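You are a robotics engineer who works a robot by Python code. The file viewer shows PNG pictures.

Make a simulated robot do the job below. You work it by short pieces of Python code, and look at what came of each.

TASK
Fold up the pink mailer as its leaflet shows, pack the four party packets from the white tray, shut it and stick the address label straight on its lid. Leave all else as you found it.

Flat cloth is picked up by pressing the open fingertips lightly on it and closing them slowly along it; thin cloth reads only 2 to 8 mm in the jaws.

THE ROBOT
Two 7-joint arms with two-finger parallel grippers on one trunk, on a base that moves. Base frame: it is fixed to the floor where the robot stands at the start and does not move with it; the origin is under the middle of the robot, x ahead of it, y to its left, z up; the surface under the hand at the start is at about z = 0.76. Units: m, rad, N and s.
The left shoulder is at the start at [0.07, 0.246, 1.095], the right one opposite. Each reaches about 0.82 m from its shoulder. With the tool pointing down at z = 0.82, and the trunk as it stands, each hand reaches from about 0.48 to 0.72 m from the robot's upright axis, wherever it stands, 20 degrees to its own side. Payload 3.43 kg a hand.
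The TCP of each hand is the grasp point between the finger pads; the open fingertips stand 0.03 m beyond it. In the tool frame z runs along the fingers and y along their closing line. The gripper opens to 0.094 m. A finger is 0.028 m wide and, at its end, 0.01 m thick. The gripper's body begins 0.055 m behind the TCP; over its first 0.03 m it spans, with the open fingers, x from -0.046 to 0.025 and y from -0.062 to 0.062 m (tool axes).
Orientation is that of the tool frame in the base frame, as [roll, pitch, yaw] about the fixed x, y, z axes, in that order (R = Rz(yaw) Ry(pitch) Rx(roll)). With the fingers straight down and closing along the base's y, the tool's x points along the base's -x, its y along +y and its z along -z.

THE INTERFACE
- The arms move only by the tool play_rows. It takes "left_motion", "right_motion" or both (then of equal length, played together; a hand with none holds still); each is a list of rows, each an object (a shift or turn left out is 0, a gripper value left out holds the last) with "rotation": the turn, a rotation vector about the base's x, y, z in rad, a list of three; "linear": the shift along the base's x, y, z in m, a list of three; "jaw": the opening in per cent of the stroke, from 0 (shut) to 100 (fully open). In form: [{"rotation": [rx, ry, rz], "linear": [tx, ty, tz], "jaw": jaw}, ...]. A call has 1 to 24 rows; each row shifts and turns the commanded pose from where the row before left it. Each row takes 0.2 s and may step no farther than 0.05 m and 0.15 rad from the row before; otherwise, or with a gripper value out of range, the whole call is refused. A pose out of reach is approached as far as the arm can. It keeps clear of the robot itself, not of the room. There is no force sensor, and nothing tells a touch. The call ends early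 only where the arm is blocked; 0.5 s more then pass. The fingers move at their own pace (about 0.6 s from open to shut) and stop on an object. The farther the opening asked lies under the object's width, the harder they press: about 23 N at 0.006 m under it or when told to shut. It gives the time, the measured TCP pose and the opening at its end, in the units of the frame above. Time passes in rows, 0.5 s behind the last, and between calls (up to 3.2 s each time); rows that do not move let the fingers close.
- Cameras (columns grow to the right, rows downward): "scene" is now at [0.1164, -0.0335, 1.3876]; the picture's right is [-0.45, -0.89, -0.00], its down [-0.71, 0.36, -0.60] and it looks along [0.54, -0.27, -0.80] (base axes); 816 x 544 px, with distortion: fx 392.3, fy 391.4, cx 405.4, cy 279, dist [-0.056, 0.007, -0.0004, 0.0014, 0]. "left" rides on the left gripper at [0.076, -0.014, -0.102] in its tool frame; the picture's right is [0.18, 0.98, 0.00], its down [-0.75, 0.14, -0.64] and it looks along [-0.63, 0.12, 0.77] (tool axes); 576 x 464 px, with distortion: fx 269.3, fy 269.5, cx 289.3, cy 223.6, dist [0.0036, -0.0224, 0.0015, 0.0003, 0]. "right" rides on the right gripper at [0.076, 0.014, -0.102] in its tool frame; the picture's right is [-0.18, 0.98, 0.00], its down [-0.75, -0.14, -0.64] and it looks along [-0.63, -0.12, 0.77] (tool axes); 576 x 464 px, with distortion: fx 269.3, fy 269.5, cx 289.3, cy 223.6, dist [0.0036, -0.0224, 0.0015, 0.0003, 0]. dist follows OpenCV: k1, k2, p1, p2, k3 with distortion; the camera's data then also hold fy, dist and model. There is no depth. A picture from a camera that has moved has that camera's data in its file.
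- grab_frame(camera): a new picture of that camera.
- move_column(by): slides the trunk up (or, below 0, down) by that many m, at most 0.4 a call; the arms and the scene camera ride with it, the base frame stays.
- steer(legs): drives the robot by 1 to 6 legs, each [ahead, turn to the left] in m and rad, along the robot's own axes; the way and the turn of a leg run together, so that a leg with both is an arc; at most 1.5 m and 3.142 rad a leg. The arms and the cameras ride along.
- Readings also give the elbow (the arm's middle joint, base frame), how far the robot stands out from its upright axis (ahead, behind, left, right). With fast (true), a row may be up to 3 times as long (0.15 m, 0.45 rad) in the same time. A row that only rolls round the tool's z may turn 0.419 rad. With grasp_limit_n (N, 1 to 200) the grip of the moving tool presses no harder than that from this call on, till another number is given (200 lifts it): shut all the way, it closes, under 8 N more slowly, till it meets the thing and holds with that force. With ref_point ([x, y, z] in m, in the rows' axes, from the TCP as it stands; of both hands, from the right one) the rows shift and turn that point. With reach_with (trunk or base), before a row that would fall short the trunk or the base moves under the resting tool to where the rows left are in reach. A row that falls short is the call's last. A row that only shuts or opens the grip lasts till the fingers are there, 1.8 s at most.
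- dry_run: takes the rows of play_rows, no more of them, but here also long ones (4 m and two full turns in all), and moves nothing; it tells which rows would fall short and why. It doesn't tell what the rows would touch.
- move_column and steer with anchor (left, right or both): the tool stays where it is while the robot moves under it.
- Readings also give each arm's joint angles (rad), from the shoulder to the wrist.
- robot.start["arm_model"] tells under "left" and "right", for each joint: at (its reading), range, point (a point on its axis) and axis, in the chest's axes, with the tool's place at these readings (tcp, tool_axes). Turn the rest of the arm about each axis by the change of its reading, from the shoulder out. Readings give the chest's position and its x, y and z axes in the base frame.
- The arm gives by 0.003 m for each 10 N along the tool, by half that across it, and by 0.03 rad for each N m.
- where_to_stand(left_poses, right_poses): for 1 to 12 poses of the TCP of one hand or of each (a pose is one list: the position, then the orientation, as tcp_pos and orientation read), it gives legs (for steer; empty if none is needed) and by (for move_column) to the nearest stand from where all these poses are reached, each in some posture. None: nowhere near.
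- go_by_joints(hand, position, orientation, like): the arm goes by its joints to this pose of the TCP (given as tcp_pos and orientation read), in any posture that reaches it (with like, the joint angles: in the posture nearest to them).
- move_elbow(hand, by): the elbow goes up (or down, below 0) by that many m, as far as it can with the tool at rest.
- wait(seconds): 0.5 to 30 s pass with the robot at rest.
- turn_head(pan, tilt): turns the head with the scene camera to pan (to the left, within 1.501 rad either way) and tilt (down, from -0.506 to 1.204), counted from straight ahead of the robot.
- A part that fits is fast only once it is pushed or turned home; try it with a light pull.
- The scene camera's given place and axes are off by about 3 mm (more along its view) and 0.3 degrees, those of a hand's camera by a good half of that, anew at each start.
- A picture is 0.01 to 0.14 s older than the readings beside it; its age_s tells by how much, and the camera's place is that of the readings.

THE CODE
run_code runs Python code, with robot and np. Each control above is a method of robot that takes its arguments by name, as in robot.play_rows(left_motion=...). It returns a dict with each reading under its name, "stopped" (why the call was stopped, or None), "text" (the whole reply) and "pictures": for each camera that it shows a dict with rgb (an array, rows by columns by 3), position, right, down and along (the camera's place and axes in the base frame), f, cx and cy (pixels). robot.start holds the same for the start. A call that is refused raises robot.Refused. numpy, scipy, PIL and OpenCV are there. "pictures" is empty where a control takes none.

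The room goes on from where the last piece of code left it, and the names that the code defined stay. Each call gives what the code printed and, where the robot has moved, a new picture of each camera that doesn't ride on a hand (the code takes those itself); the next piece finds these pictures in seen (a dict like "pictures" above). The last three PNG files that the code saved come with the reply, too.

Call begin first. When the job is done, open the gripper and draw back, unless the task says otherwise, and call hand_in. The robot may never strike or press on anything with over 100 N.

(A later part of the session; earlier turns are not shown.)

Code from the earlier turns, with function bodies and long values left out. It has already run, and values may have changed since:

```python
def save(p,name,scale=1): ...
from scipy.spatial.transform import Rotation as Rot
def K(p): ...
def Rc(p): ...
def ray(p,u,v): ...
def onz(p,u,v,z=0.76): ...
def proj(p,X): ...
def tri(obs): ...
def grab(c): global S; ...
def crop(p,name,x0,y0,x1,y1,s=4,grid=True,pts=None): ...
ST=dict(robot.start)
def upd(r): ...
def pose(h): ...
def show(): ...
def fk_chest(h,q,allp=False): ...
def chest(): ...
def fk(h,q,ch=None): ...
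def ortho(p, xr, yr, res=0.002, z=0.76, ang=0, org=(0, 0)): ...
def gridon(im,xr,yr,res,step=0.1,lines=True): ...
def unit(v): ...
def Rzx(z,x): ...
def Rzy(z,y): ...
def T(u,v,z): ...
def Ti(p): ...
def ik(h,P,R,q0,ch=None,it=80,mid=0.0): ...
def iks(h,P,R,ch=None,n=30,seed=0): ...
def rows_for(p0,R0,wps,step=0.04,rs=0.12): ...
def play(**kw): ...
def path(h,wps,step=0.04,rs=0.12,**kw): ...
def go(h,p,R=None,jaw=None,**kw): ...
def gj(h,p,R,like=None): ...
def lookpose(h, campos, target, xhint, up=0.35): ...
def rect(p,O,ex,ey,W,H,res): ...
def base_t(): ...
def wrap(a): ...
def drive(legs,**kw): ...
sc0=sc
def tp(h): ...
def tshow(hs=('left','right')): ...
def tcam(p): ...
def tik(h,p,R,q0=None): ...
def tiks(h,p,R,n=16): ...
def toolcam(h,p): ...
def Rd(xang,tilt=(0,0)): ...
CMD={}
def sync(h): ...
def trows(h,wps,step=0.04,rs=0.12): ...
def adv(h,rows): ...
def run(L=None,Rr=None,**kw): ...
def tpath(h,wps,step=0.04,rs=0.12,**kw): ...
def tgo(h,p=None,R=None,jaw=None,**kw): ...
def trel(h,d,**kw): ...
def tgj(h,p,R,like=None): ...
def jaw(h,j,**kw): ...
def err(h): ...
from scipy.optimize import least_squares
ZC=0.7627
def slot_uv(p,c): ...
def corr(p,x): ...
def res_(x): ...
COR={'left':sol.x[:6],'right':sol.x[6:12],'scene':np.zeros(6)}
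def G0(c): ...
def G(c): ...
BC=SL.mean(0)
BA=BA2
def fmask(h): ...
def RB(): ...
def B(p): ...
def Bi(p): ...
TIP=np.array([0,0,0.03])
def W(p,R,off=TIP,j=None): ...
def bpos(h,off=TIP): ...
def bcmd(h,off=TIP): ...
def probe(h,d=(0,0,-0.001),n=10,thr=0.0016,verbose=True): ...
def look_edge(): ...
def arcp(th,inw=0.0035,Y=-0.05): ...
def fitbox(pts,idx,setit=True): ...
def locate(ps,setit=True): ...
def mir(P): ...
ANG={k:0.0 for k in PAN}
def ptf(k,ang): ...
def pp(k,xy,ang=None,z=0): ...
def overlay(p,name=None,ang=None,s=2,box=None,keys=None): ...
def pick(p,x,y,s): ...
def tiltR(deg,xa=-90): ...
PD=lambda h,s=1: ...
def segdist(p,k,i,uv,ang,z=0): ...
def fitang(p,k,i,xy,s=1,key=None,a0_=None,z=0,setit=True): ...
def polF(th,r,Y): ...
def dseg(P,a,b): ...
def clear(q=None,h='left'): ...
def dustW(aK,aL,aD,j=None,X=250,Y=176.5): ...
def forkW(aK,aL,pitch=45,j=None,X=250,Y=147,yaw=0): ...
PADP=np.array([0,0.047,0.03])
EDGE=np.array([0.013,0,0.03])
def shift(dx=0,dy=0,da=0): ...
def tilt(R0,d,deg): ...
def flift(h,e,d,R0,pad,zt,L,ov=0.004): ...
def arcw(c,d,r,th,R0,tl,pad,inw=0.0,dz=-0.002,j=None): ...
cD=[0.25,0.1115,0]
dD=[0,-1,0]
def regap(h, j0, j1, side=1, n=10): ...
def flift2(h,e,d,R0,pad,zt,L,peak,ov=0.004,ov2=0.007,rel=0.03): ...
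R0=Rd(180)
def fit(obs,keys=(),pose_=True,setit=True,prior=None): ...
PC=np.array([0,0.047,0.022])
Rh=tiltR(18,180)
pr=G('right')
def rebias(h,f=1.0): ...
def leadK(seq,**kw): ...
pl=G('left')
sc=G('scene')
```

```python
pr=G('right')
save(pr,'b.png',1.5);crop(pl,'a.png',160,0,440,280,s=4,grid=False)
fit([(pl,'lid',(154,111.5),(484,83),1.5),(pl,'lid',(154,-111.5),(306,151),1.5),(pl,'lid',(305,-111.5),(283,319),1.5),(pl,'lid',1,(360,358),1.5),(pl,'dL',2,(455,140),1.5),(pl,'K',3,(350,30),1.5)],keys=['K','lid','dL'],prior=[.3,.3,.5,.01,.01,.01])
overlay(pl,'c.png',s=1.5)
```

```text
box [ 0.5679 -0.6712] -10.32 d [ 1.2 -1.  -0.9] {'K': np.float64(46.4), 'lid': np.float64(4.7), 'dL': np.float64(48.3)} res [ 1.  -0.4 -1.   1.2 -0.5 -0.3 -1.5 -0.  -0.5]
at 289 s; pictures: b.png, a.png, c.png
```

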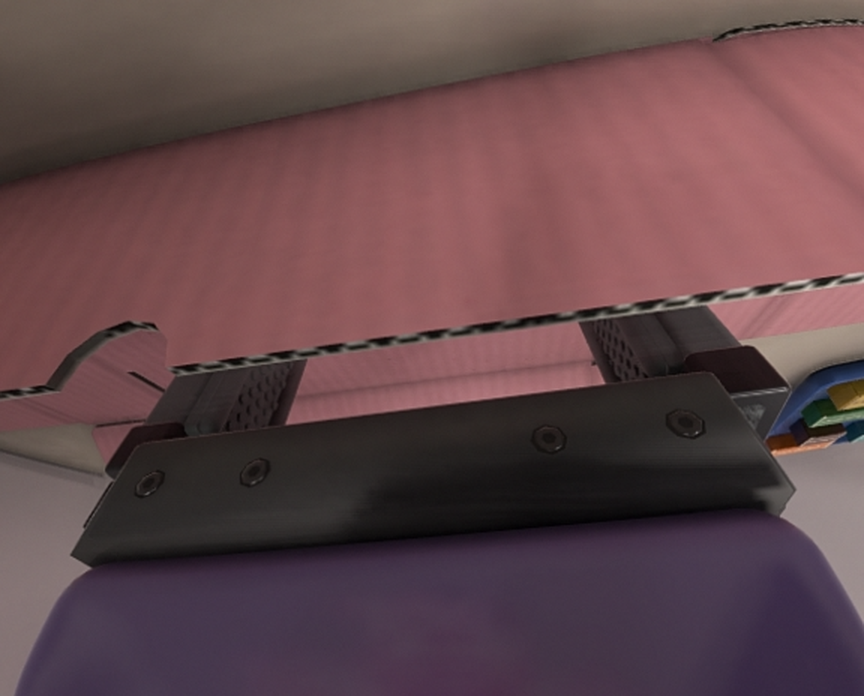

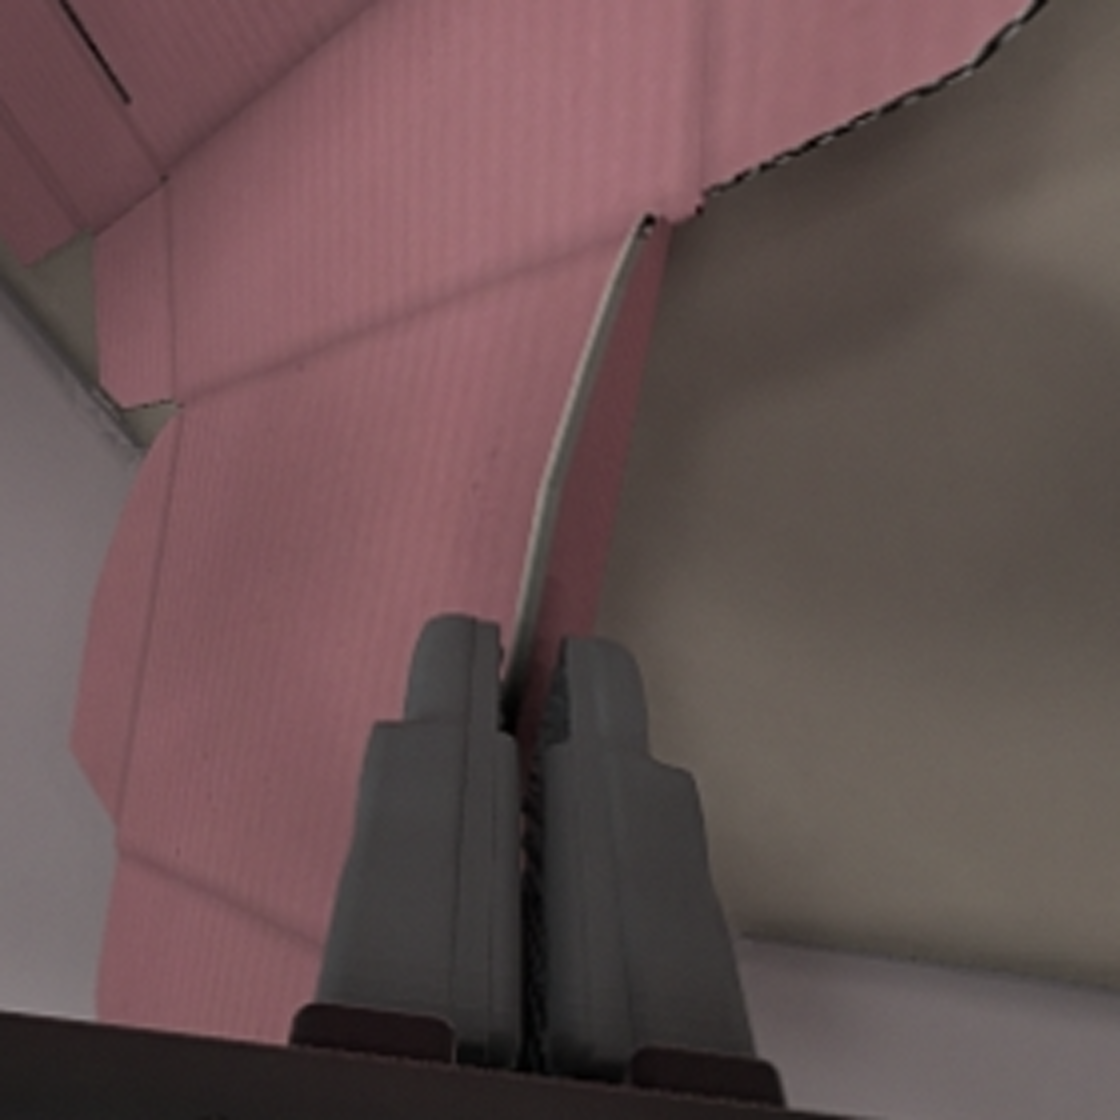

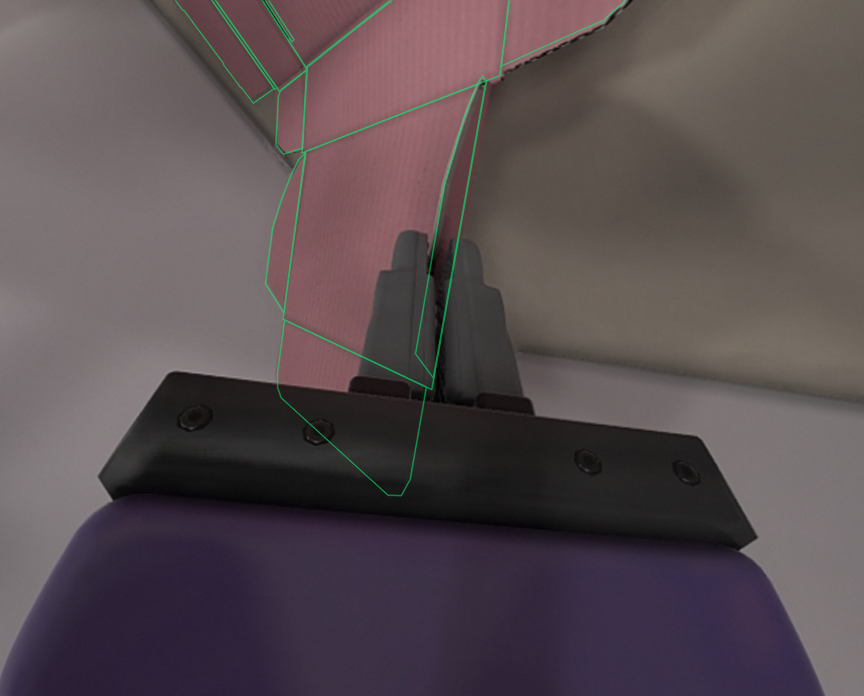

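```python
zt=CMD['left'][1].apply([0,0,1])
trel('left',zt*0.02,step=0.005)
jaw('left',2.5);run([{'linear':[0,0,0]}]*2);print(ST['left_opening'],err('left'))
pl=G('left');overlay(pl,'c.png',s=2,ang={'K':52,'lid':0,'dL':36})
```

```text
0.0059 (array([ 0.0025, -0.001 ,  0.0048]), array([ 0.002, -0.008,  0.007]))
at 292 s; pictures: scene, c.png
```

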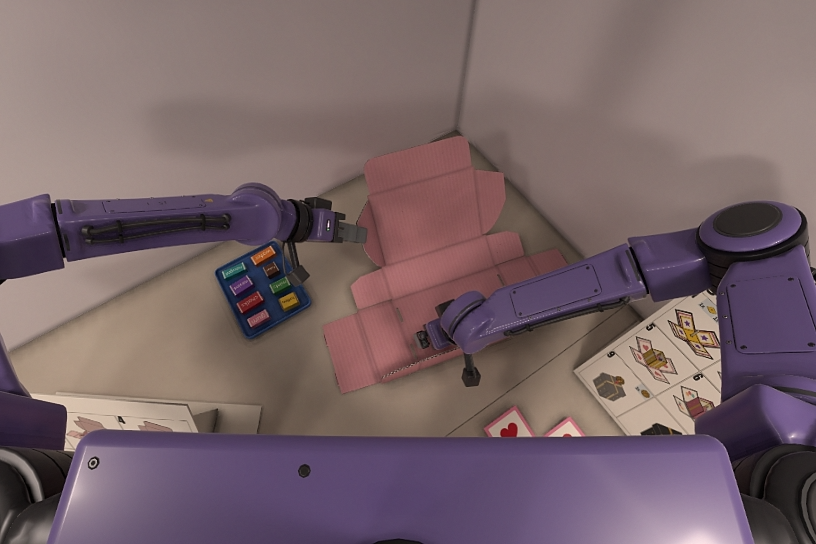

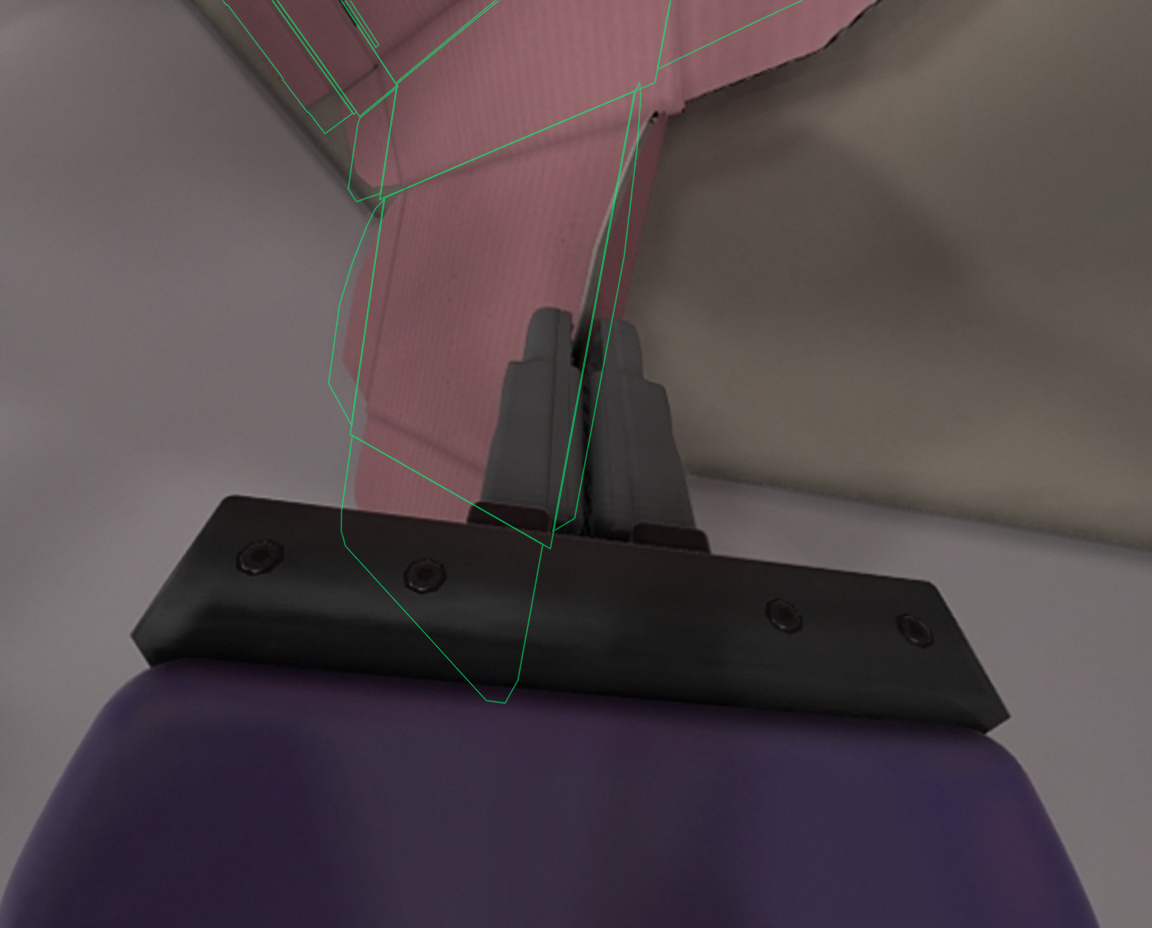

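```python
trel('left',-zt*0.004,step=0.002);print(ST['left_opening'],err('left'))
pl=G('left');sc=G('scene');save(pl,'a.png',2);crop(sc,'b.png',300,120,600,420,s=3,grid=False)
```

```text
0.0057 (array([0.0004, 0.0003, 0.0035]), array([ 0.   , -0.007,  0.003]))
at 293 s; pictures: scene, a.png, b.png
```

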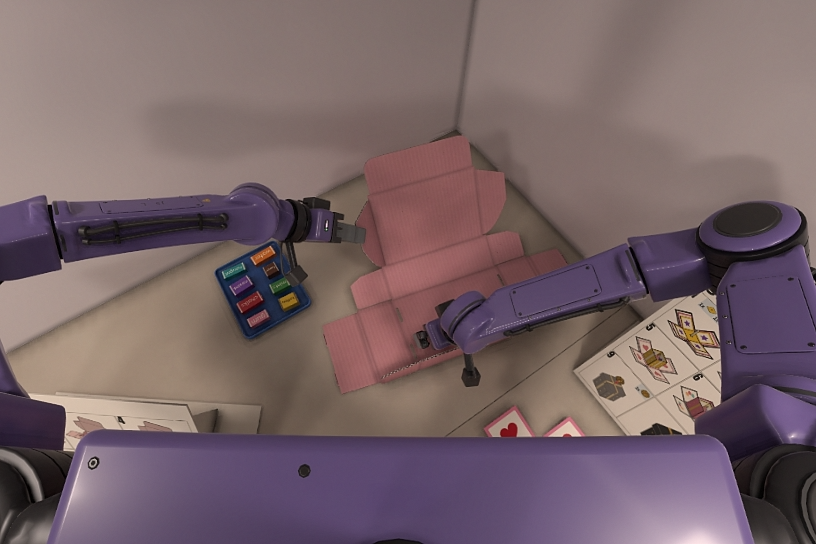

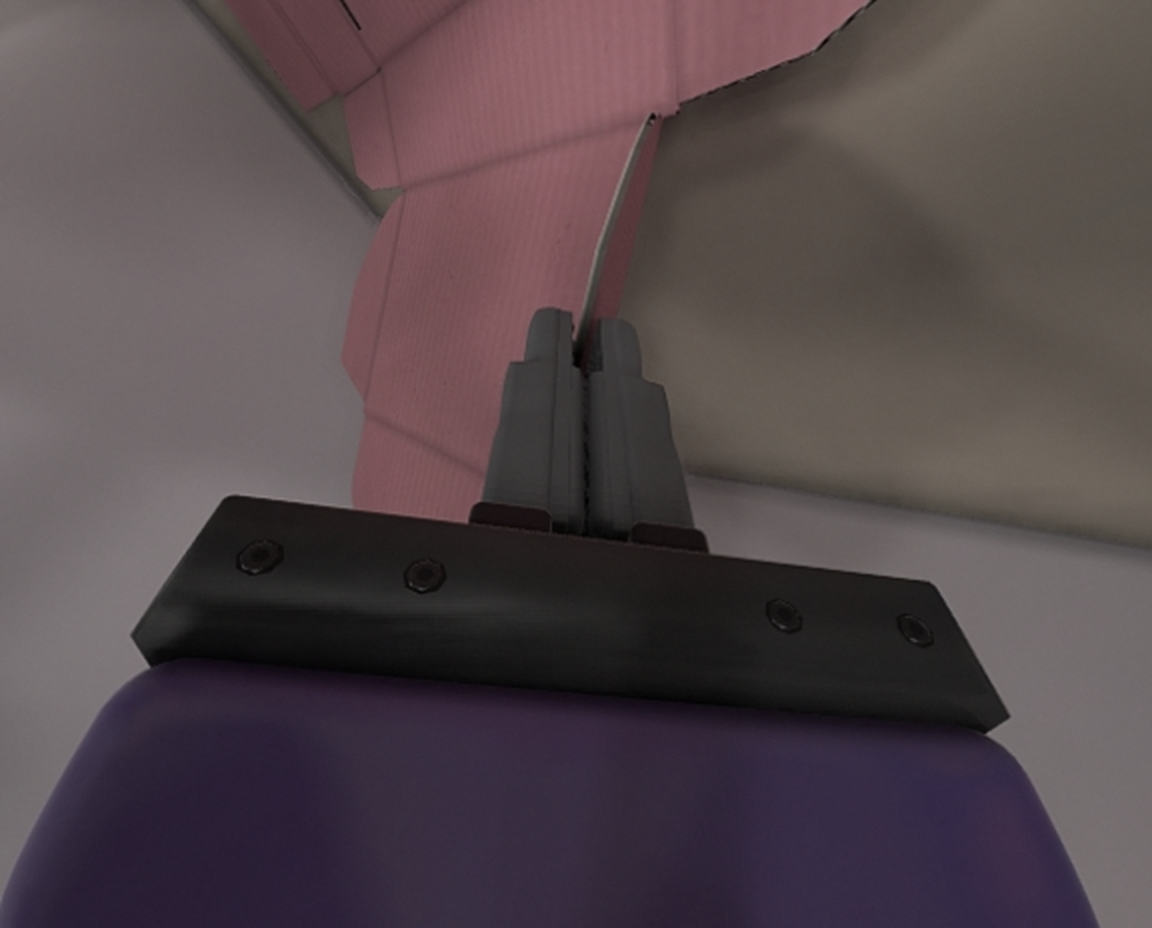

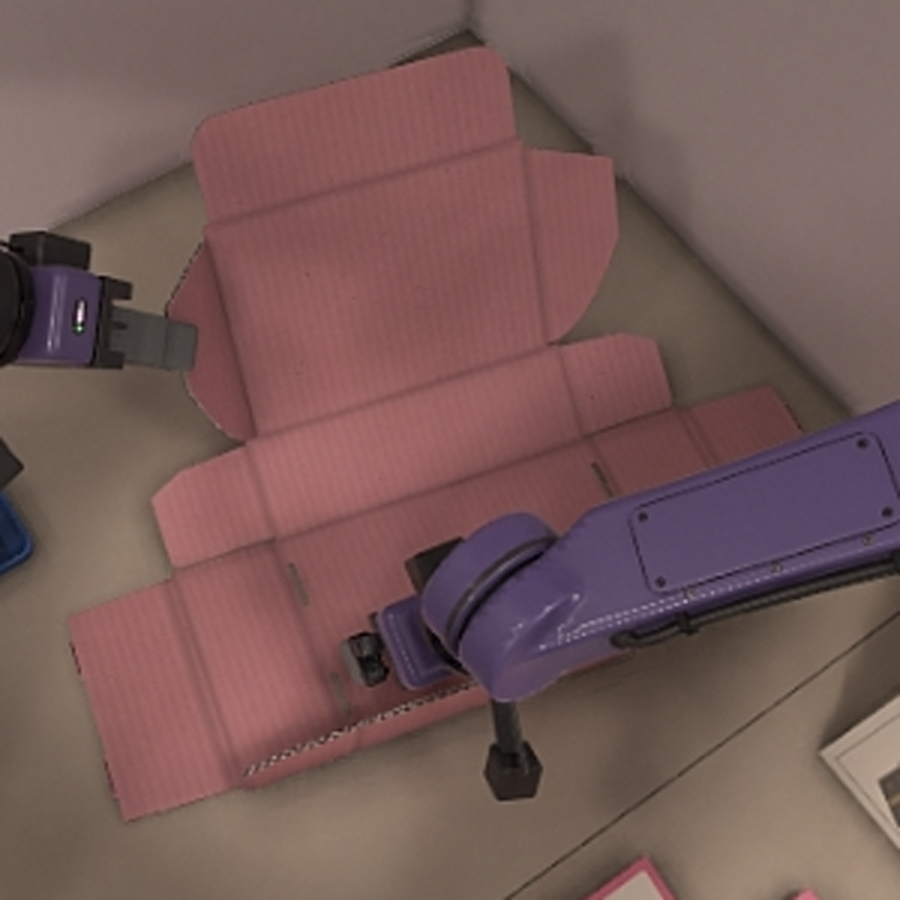

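```python
def cp_(x,y,x0,y0,s): return ((x+.5)/s-.5+x0,(y+.5)/s-.5+y0)
pts0=[((74,273.5),(93,674)),((-74,273.5),(241,889)),((74,-273.5),(843,208)),((-74,-273.5),(1003,352)),((42,116.6),(369,557)),((-42,116.6),(459,667)),((42,-116.6),(690,352)),((-42,-116.6),(786,442)),((305,111.5),(143,262)),((305,-111.5),(428,113)),((278,175.5),(75,338)),((278,-175.5),(527,95)),((81,122),(327,513)),((-81,122),(492,730)),((81,-122),(657,307)),((-81,-122),(840,484))]
Rb0=Rot.from_euler('z',BA);s0=tcam(sc0)
def f(x):
    q=corr(s0,x);r=[]
    for (X,Y),(u,v) in pts0: r+=list((proj(q,Rb0.apply([X/1000,Y/1000,0])+[BC[0],BC[1],ZC])[0]-cp_(u,v,280,180,4))/0.6)
    return np.r_[r,x[:3]/0.003,x[3:]/0.005]
sol=least_squares(f,np.zeros(6));print(sol.x,np.std(sol.fun[:-6])*0.6);COR['scene']=sol.x
sc=G('scene')
S3=lambda x,y:cp_(x,y,300,120,3)
obs=[(pl,'lid',(154,111.5),(654,116),2),(pl,'lid',(154,-111.5),(404,190),2),(pl,'lid',(305,-111.5),(366,409),2),(pl,'lid',1,(480,470),2),(pl,'dL',2,(612,200),2),(pl,'base',(79.5,-122),(382,67),2),
 (sc,'iL',(74,273.5),S3(68,619),1),(sc,'iL',(-74,273.5),S3(126,821),1),(sc,'iR',(74,-273.5),S3(770,386),1),(sc,'base',(42,116.6),S3(298,583),1),(sc,'base',(42,-116.6),S3(601,478),1),(sc,'lid',(305,111.5),S3(205,228),1),(sc,'lid',(305,-111.5),S3(522,142),1),(sc,'dL',(278,175.5),S3(166,308),1),(sc,'dL',(220,175.5),S3(184,385),1),(sc,'K',(153,-120),S3(560,342),1)]
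fit(obs,keys=['K','lid','dL'])
def toolin(h,k):
    R,t=ptf(k,ANG);p,Rt=tp(h);Rl=R.T@(RB().inv()*Rt).as_matrix();pl_=R.T@(Bi(p+Rt.apply(TIP))-t);return pl_,Rl
print(toolin('left','dL'))
overlay(pl,'a.png',s=1.5);overlay(sc,'b.png',s=3,box=(300,120,600,420))
```

```text
[ 0.0018  0.0013 -0.0051  0.0034  0.0004  0.0041] 0.6009843334252761
box [ 0.5585 -0.6763] -13.27 d [-9.4 -5.1 -2.9] {'K': np.float64(33.3), 'lid': np.float64(19.3), 'dL': np.float64(47.8)} res [-0.5  0.9 -0.8  0.6 -0.2  1.9 -1.1 -1.2 -1.3  1.2 -0.1 -2.9  0.4  0.2 -1.4 -0.6  0.5  0.8  0.8  3.5 -0.1  0.7 -0.4 -0.8 -1.2 -1.5  2.5  3.7 -1.   1.3]
(array([0.2468, 0.1703, 0.0016]), array([[-0.8462, -0.0564, -0.5298],
       [ 0.5291, -0.2063, -0.8231],
       [-0.0628, -0.9769,  0.2044]]))
at 293 s; pictures: a.png, b.png
```

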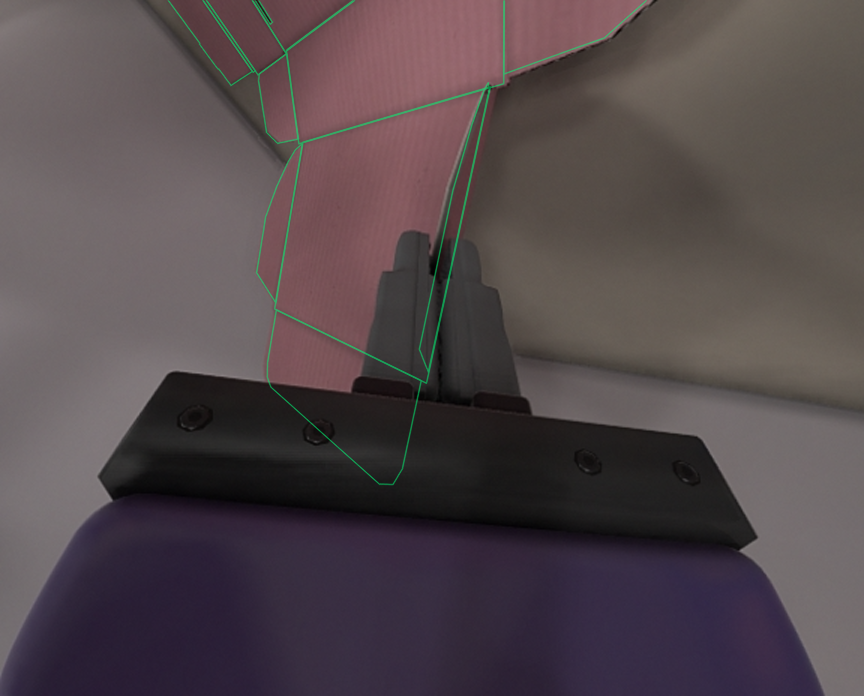

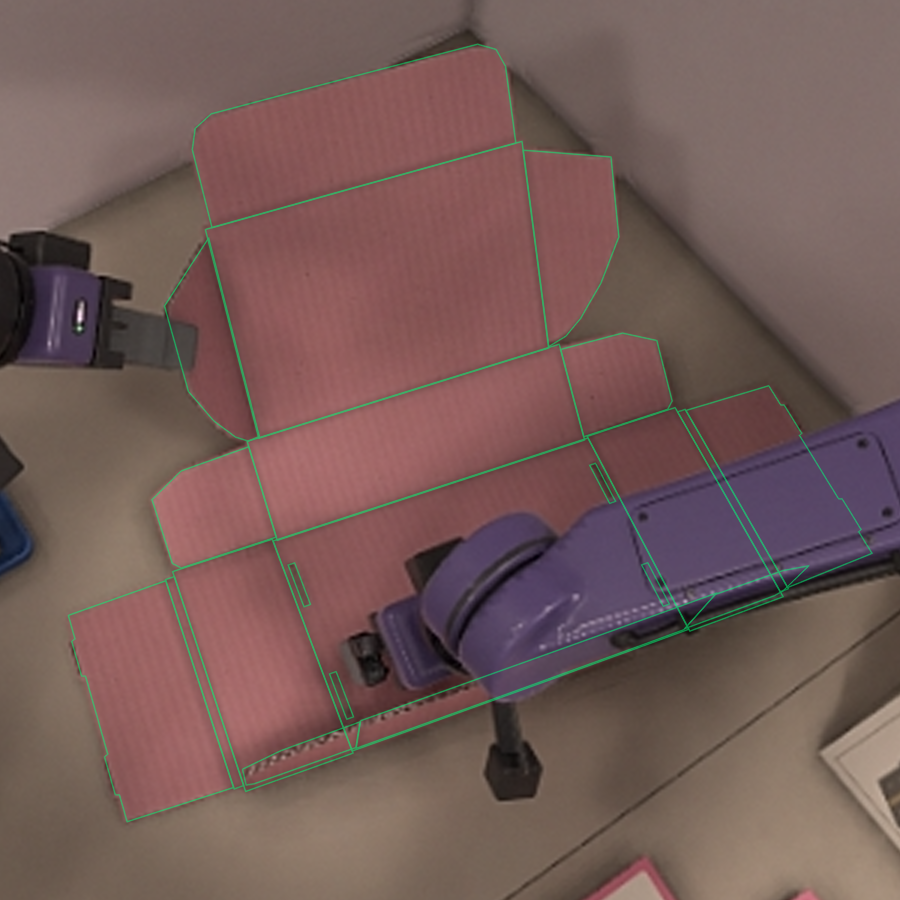

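```python
CT=np.array([-0.008,0,0.026])
def attach(h,k,off,align=True):
    R,t=ptf(k,ANG);p,Rt=tp(h);Rl=R.T@(RB().inv()*Rt).as_matrix();pl_=R.T@(Bi(p+Rt.apply(off))-t)
    if align:
        s=np.sign(Rl[2,1]);z=Rl[:,2].copy();z[2]=0;Rl=Rzy(z,[0,0,s]).as_matrix()
    return (k,pl_,Rl,off)
def follow(att,j=None,**ang):
    k,pl_,Rl,off=att;R,t=ptf(k,{**ANG,**ang});return W(R@pl_+t,Rot.from_matrix(R@Rl),off,j)
att=attach('left','dL',CT);print(att)
seqK=[(36,17,47),(42,12,44),(50,6,40),(58,2,35),(66,0,30),(74,-3,25),(82,-6,20),(90,-10,14),(98,-15,9),(106,-20,5),(114,-26,2),(122,-32,0),(130,-38,-3),(137,-44,-6),(143,-49,-8)]
q=np.array(ST['left_joint angles'])
for a in seqK:
    w=follow(att,K=a[0],lid=a[1],dL=a[2]);q,e=tik('left',w[0],w[1],q);print(a,w[0].round(3),q.round(2),round(e,4),{k:(float(v) if not isinstance(v,list) else v) for k,v in clear(q).items()})
print(bpos('right',EDGE),err('right'))
```

```text
('dL', array([0.2557, 0.1693, 0.0013]), array([[-0.8409,  0.    , -0.5412],
       [ 0.5412, -0.    , -0.8409],
       [ 0.    , -1.    ,  0.    ]]), array([-0.008,  0.   ,  0.026]))
(36, 17, 47) [ 0.748 -0.549  0.931] [ 1.79  0.76  0.85  1.95 -1.85 -0.44  1.35] 0.0 {'up': 0.161, 'fore': 0.183, 'hand': 0.205, 'cam': 0.22, 'wrist': [0.74, -0.44, 1.08], 'elb': [0.76, -0.16, 1.27]}
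(42, 12, 44) [ 0.744 -0.545  0.935] [ 1.8   0.8   0.85  1.98 -1.87 -0.4   1.28] 0.0 {'up': 0.162, 'fore': 0.178, 'hand': 0.197, 'cam': 0.212, 'wrist': [0.74, -0.43, 1.08], 'elb': [0.76, -0.15, 1.27]}
(50, 6, 40) [ 0.737 -0.539  0.94 ] [ 1.8   0.85  0.84  2.02 -1.92 -0.35  1.22] 0.0 {'up': 0.161, 'fore': 0.17, 'hand': 0.185, 'cam': 0.201, 'wrist': [0.74, -0.41, 1.08], 'elb': [0.75, -0.13, 1.27]}
(58, 2, 35) [ 0.726 -0.532  0.944] [ 1.76  0.91  0.86  2.07 -2.07 -0.32  1.2 ] 0.0 {'up': 0.158, 'fore': 0.154, 'hand': 0.167, 'cam': 0.188, 'wrist': [0.73, -0.4, 1.08], 'elb': [0.75, -0.11, 1.26]}
(66, 0, 30) [ 0.711 -0.524  0.947] [ 1.67  1.    0.93  2.14 -2.29 -0.33  1.21] 0.0001 {'up': 0.148, 'fore': 0.131, 'hand': 0.144, 'cam': 0.175, 'wrist': [0.71, -0.38, 1.07], 'elb': [0.74, -0.09, 1.24]}
(74, -3, 25) [ 0.699 -0.518  0.949] [ 1.61  1.06  0.96  2.19 -2.43 -0.3   1.17] 0.0 {'up': 0.14, 'fore': 0.115, 'hand': 0.127, 'cam': 0.166, 'wrist': [0.7, -0.37, 1.07], 'elb': [0.74, -0.08, 1.23]}
(82, -6, 20) [ 0.686 -0.511  0.949] [ 1.56  1.1   0.99  2.22 -2.56 -0.27  1.11] 0.0 {'up': 0.132, 'fore': 0.101, 'hand': 0.112, 'cam': 0.159, 'wrist': [0.69, -0.36, 1.06], 'elb': [0.73, -0.07, 1.22]}
(90, -10, 14) [ 0.677 -0.506  0.948] [ 1.58  1.11  0.94  2.22 -2.62 -0.18  1.  ] 0.0 {'up': 0.134, 'fore': 0.096, 'hand': 0.104, 'cam': 0.158, 'wrist': [0.69, -0.35, 1.06], 'elb': [0.73, -0.06, 1.22]}
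(98, -15, 9) [ 0.669 -0.503  0.946] [ 1.62  1.1   0.88  2.22 -2.66 -0.11  0.92] 0.0 {'up': 0.137, 'fore': 0.094, 'hand': 0.1, 'cam': 0.158, 'wrist': [0.69, -0.35, 1.05], 'elb': [0.73, -0.06, 1.23]}
(106, -20, 5) [ 0.659 -0.5    0.943] [ 1.62  1.1   0.86  2.23 -2.72 -0.08  0.87] 0.0 {'up': 0.137, 'fore': 0.089, 'hand': 0.095, 'cam': 0.158, 'wrist': [0.69, -0.34, 1.05], 'elb': [0.73, -0.06, 1.23]}
(114, -26, 2) [ 0.65  -0.497  0.939] [ 1.61  1.1   0.85  2.23 -2.75 -0.06  0.83] 0.0 {'up': 0.136, 'fore': 0.085, 'hand': 0.09, 'cam': 0.157, 'wrist': [0.68, -0.34, 1.04], 'elb': [0.73, -0.06, 1.22]}
(122, -32, 0) [ 0.641 -0.495  0.934] [ 1.56  1.11  0.87  2.24 -2.79 -0.07  0.8 ] 0.0 {'up': 0.13, 'fore': 0.077, 'hand': 0.083, 'cam': 0.156, 'wrist': [0.68, -0.34, 1.04], 'elb': [0.73, -0.06, 1.22]}
(130, -38, -3) [ 0.633 -0.493  0.928] [ 1.55  1.09  0.86  2.24 -2.83 -0.05  0.76] 0.0 {'up': 0.128, 'fore': 0.074, 'hand': 0.08, 'cam': 0.158, 'wrist': [0.67, -0.34, 1.03], 'elb': [0.73, -0.06, 1.22]}
(137, -44, -6) [ 0.629 -0.492  0.922] [ 1.58  1.07  0.83  2.22 -2.84 -0.01  0.72] 0.0001 {'up': 0.132, 'fore': 0.076, 'hand': 0.083, 'cam': 0.162, 'wrist': [0.68, -0.34, 1.03], 'elb': [0.74, -0.07, 1.22]}
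(143, -49, -8) [ 0.625 -0.492  0.916] [ 1.57  1.05  0.82  2.2  -2.84  0.01  0.68] 0.0002 {'up': 0.131, 'fore': 0.076, 'hand': 0.083, 'cam': 0.165, 'wrist': [0.68, -0.34, 1.02], 'elb': [0.74, -0.08, 1.22]}
[-0.0318  0.0479 -0.0006] (array([-0.0001,  0.0027,  0.0044]), array([-0.   ,  0.001, -0.002]))
at 293 s; pictures: none, as the robot has not moved
```

```python
rebias('left',0.7)
tpath('left',[follow(att,j=0,K=34,lid=18.5,dL=47.5)],rs=0.05,grasp_limit_n=200);print(ST['left_opening'],err('left'))
tpath('left',[follow(att,K=a[0],lid=a[1],dL=a[2]) for a in seqK[:6]],step=0.008,rs=0.05);print(ST['left_opening'],err('left'),clear())
ANG.update(K=74,lid=-3,dL=25)
pl=G('left');sc=G('scene');overlay(pl,'a.png',s=1.5);overlay(sc,'b.png',s=3,box=(300,120,600,420))
```

```text
0.0019 (array([-0.0006, -0.0001,  0.0003]), array([ 0.002, -0.012,  0.006]))
0.0028 (array([ 0.0008, -0.0006,  0.0016]), array([ 0.005, -0.013,  0.012])) {'up': np.float64(0.13), 'fore': np.float64(0.109), 'hand': np.float64(0.125), 'cam': np.float64(0.166), 'wrist': [0.7, -0.37, 1.07], 'elb': [0.73, -0.07, 1.22]}
at 298 s; pictures: scene, a.png, b.png
```

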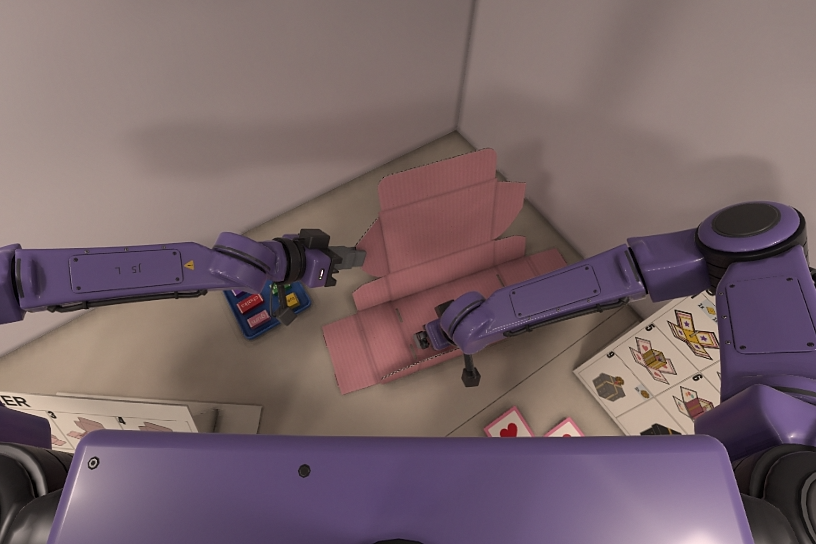

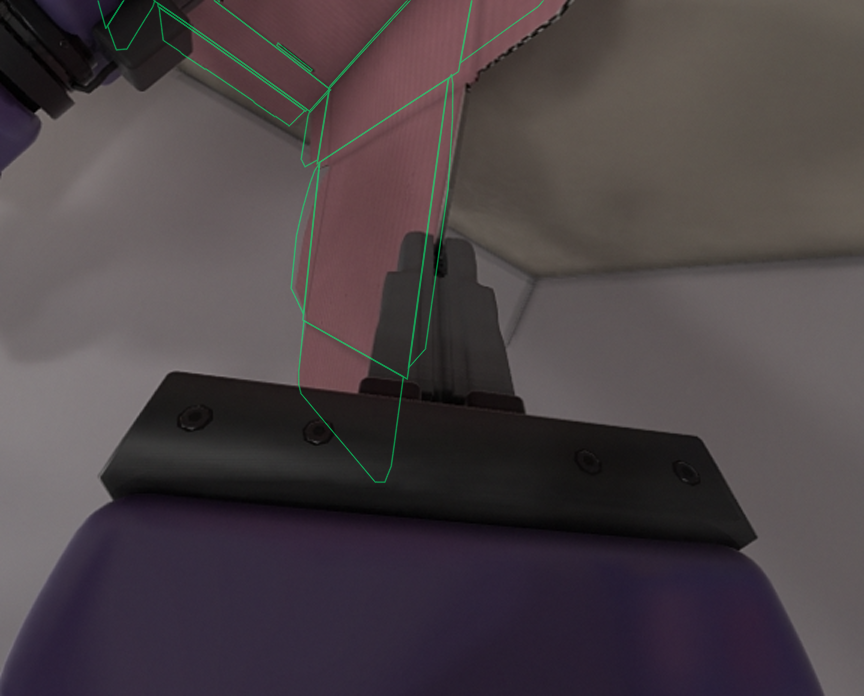

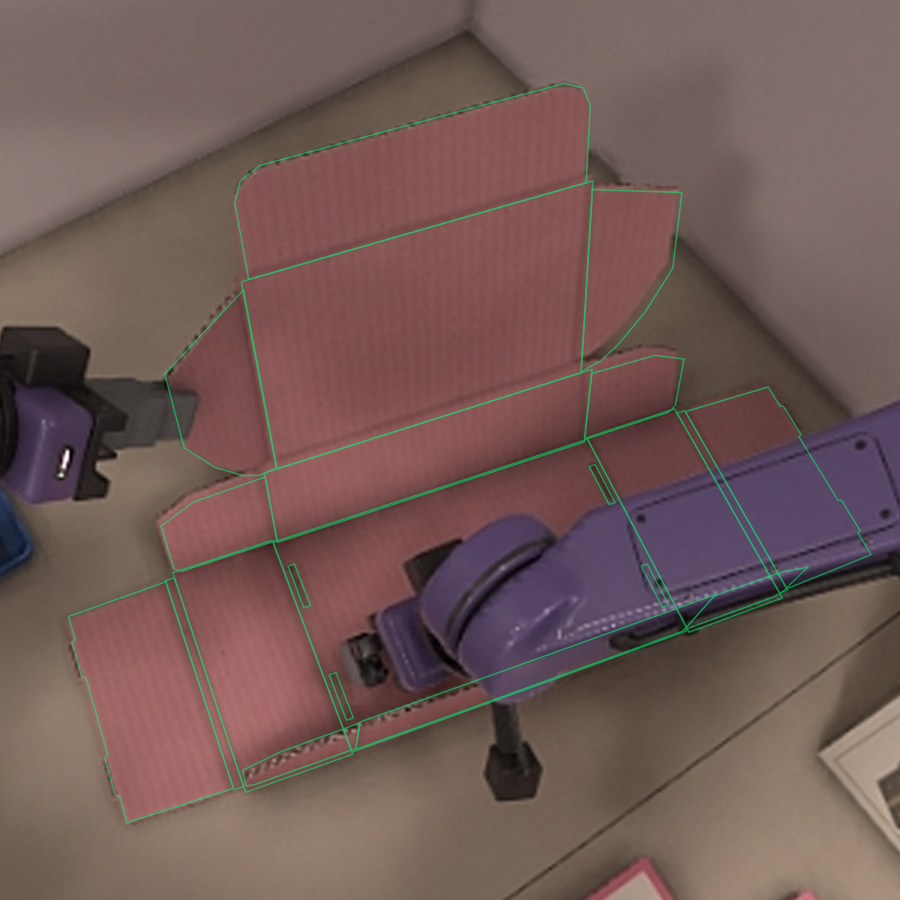

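```python
seq=[(76,3,24),(82,4,23),(88,4,22),(94,4,22),(100,4,22),(106,4,22)]
q=np.array(ST['left_joint angles'])
for a in seq:
    w=follow(att,K=a[0],lid=a[1],dL=a[2]);q,e=tik('left',w[0],w[1],q);print(a,w[0].round(3),q.round(2),round(e,4),{k:(float(v) if not isinstance(v,list) else v) for k,v in clear(q).items()})
rows=trows('left',[follow(att,K=a[0],lid=a[1],dL=a[2]) for a in seq],0.012,0.06)
print(len(rows),robot.dry_run(left_motion=rows[:24])['text'])
```

```text
(76, 3, 24) [ 0.682 -0.513  0.948] [ 1.34  1.13  1.19  2.26 -2.66 -0.45  1.22] 0.0001 {'up': 0.106, 'fore': 0.084, 'hand': 0.1, 'cam': 0.158, 'wrist': [0.67, -0.36, 1.06], 'elb': [0.73, -0.06, 1.19]}
(82, 4, 23) [ 0.663 -0.508  0.947] [ 1.08  1.16  1.39  2.33 -2.84 -0.56  1.22] 0.0002 {'up': 0.077, 'fore': 0.055, 'hand': 0.076, 'cam': 0.152, 'wrist': [0.64, -0.35, 1.05], 'elb': [0.71, -0.04, 1.17]}
(88, 4, 22) [ 0.645 -0.503  0.944] [ 0.45  1.13  1.94  2.38 -2.84 -0.65  0.93] 0.0005 {'up': 0.033, 'fore': 0.009, 'hand': 0.058, 'cam': 0.147, 'wrist': [0.62, -0.34, 1.04], 'elb': [0.67, -0.02, 1.11]}
(94, 4, 22) [ 0.627 -0.499  0.939] [-0.13  0.93  2.43  2.41 -2.84 -0.7   0.52] 0.0002 {'up': 0.055, 'fore': -0.036, 'hand': 0.044, 'cam': 0.144, 'wrist': [0.59, -0.34, 1.03], 'elb': [0.59, -0.0, 1.05]}
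(100, 4, 22) [ 0.609 -0.494  0.933] [-0.44  0.7   2.55  2.42 -2.84 -0.66  0.15] 0.0471 {'up': 0.105, 'fore': -0.009, 'hand': 0.044, 'cam': 0.144, 'wrist': [0.55, -0.33, 1.01], 'elb': [0.5, -0.0, 1.02]}
(106, 4, 22) [ 0.592 -0.49   0.924] [-0.65  0.5   2.55  2.42 -2.84 -0.54 -0.23] 0.0939 {'up': 0.147, 'fore': 0.041, 'hand': 0.066, 'cam': 0.158, 'wrist': [0.5, -0.33, 1.0], 'elb': [0.42, -0.01, 1.02]}
14 left hand would fall short: row 12, 13, 14 (row 12: joint 3, 5 at its end (1 is at the shoulder); short by 0.008 m and 0.052 rad; another posture of the arm reaches the last pose; with reach_with the robot looks for a place from which the rows are in reach)
at 298 s; pictures: scene
```

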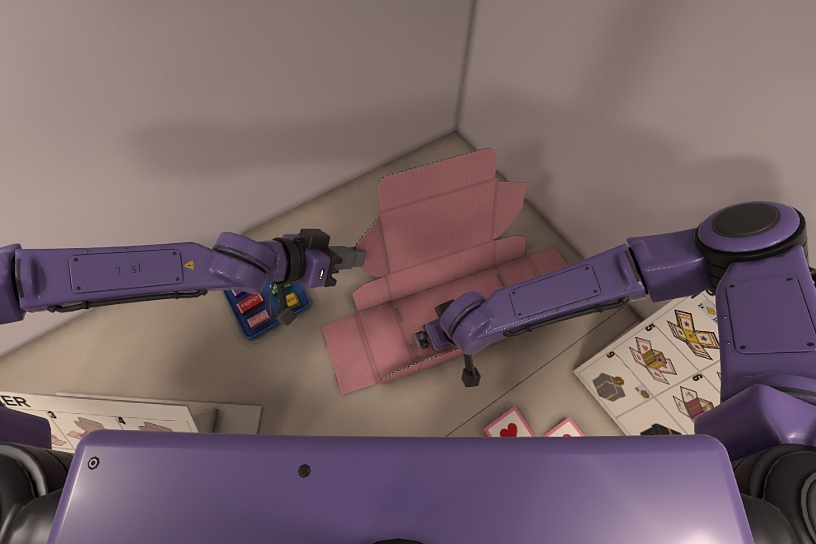

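```python
def simq(h,wps,verbose=True):
    q=np.array(ST[h+'_joint angles']);p0,R0=CMD[h];worst=9
    for w in wps:
        n=max(1,int(np.ceil(max(np.linalg.norm(w[0]-p0)/0.02,(w[1]*R0.inv()).magnitude()/0.1))));rv=(w[1]*R0.inv()).as_rotvec()
        for i in range(1,n+1): q,e=tik(h,p0+(w[0]-p0)*i/n,Rot.from_rotvec(rv*i/n)*R0,q)
        p0,R0=w[0],w[1]
        c=clear(q,h);m=min(c['up'],c['fore'],c['hand'],c['cam']);worst=min(worst,m)
        if verbose: print(w[0].round(3),q.round(2),'e',round(e,4),'clr',float(m),'wrist',c['wrist'],'elb',c['elb'])
    return worst
for seq in ([(74,2,18),(78,3,10),(84,3,2),(90,3,-4),(96,3,-9),(102,3,-14),(106,3,-17)],):
    simq('left',[follow(att,K=a[0],lid=a[1],dL=a[2]) for a in seq])
    rows=trows('left',[follow(att,K=a[0],lid=a[1],dL=a[2]) for a in seq],0.012,0.08)
    print(len(rows),robot.dry_run(left_motion=rows[:24])['text'])
```

```text
[ 0.699 -0.513  0.946] [ 1.6   1.08  0.95  2.16 -2.41 -0.18  0.92] e 0.0 clr 0.11 wrist [0.71, -0.36, 1.06] elb [0.74, -0.07, 1.23]
[ 0.696 -0.509  0.945] [ 1.71  1.04  0.8   2.13 -2.46 -0.01  0.77] e 0.0 clr 0.116 wrist [0.72, -0.35, 1.05] elb [0.74, -0.08, 1.24]
[ 0.689 -0.506  0.945] [ 1.79  1.    0.7   2.12 -2.56  0.1   0.68] e 0.0 clr 0.12 wrist [0.73, -0.35, 1.05] elb [0.74, -0.09, 1.25]
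[ 0.679 -0.504  0.945] [ 1.81  1.    0.68  2.13 -2.64  0.11  0.61] e 0.0001 clr 0.119 wrist [0.72, -0.35, 1.05] elb [0.74, -0.09, 1.26]
[ 0.667 -0.502  0.945] [ 1.81  1.    0.67  2.16 -2.69  0.09  0.54] e 0.0002 clr 0.116 wrist [0.71, -0.35, 1.05] elb [0.74, -0.09, 1.26]
[ 0.655 -0.5    0.945] [ 1.83  0.98  0.66  2.2  -2.75  0.05  0.49] e 0.0002 clr 0.11 wrist [0.7, -0.35, 1.05] elb [0.74, -0.09, 1.26]
[ 0.646 -0.499  0.944] [ 1.83  0.98  0.66  2.22 -2.77 -0.    0.46] e 0.0 clr 0.105 wrist [0.69, -0.35, 1.06] elb [0.74, -0.09, 1.26]
16 every row is in reach
at 298 s; pictures: scene
```

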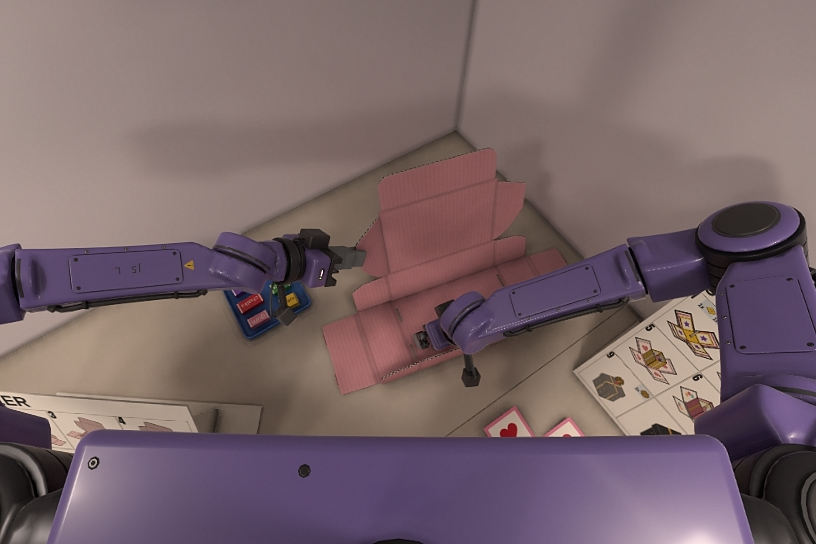

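```python
def minclear():
    c=clear();return float(min(c['up'],c['fore'],c['hand'],c['cam']))
def spath(wps,step=0.04,rs=0.12,chunk=4,lim=0.045,**kw):
    rows=trows('left',wps,step,rs);m0=minclear()
    for i in range(0,len(rows),chunk):
        run(rows[i:i+chunk],None,**kw);m=minclear()
        if m<lim and m<m0: raise RuntimeError('near leaflet %s'%clear())
        m0=m
spath([follow(att,K=a[0],lid=a[1],dL=a[2]) for a in seq],0.012,0.08)
print(ST['left_opening'],err('left'),minclear());tshow()
ANG.update(K=106,lid=3,dL=-17)
pl=G('left');sc=G('scene');overlay(pl,'a.png',s=1.5);overlay(sc,'b.png',s=3,box=(300,120,600,420))
```

```text
0.0029 (array([-0.0018, -0.0005,  0.0021]), array([-0.01 , -0.013,  0.007])) 0.101
left tcp [ 0.6442 -0.4996  0.9458] x [ 0.54  0.4  -0.74] z [-0.23 -0.78 -0.59] open 0.0029 q [1.8, 1.0, 0.69, 2.23, -2.63, -0.03, 0.31] elb [ 0.74 -0.09  1.25]
right tcp [ 0.542  -0.6225  0.7946] x [-0.94  0.15 -0.31] z [ 0.3  -0.05 -0.95] open 0.0932 q [1.38, 0.53, 0.91, 2.0, -2.2, -1.08, 1.78] elb [ 0.34 -0.84  1.17]
at 303 s; pictures: scene, a.png, b.png
```

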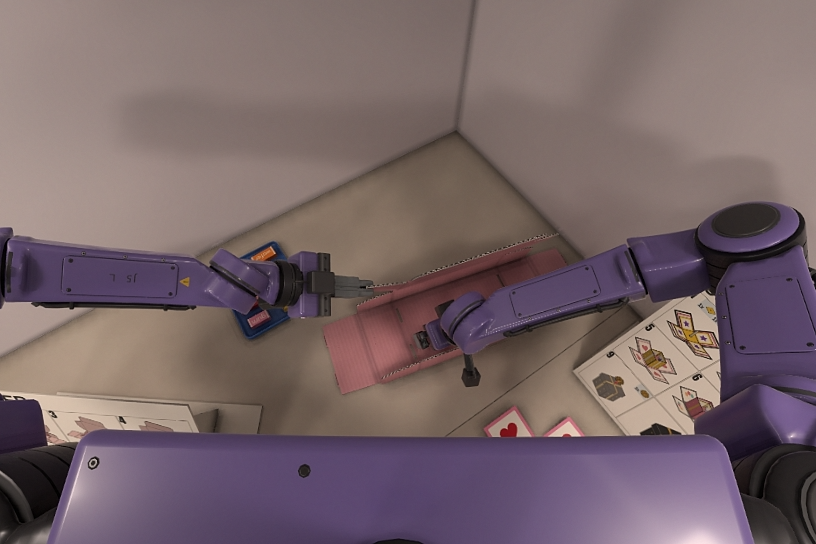

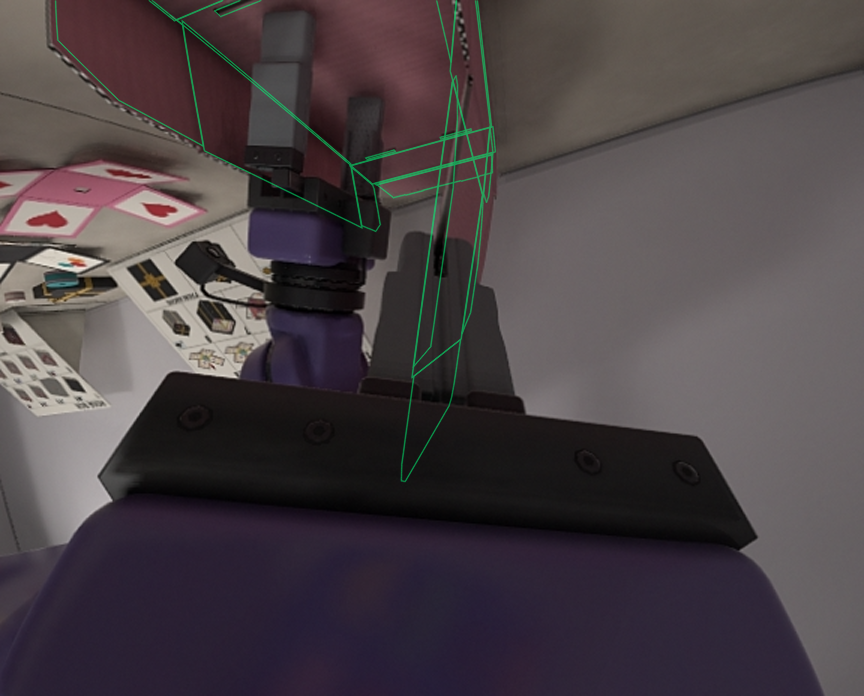

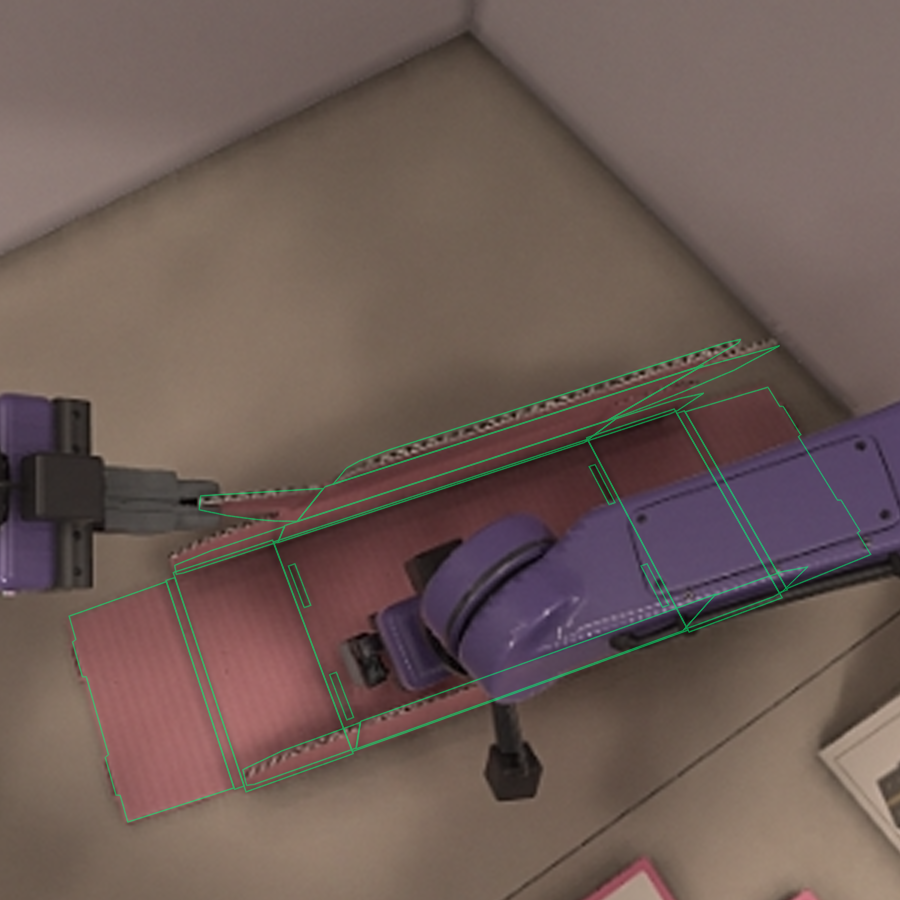

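```python
spath([follow(att,K=a[0],lid=a[1],dL=a[2]) for a in[(98,3,-10),(88,3,-4),(78,2,0),(68,2,2)]],0.02,0.1)
jaw('left',50)
zt=CMD['left'][1].apply([0,0,1]);spath([(CMD['left'][0]-zt*0.035,CMD['left'][1])],0.012)
upd(robot.wait(seconds=1.5));print(minclear())
pl=G('left');sc=G('scene');save(pl,'a.png',1.5);crop(sc,'b.png',300,120,600,420,s=3,grid=False)
```

```text
0.179
at 310 s; pictures: scene, a.png, b.png
```

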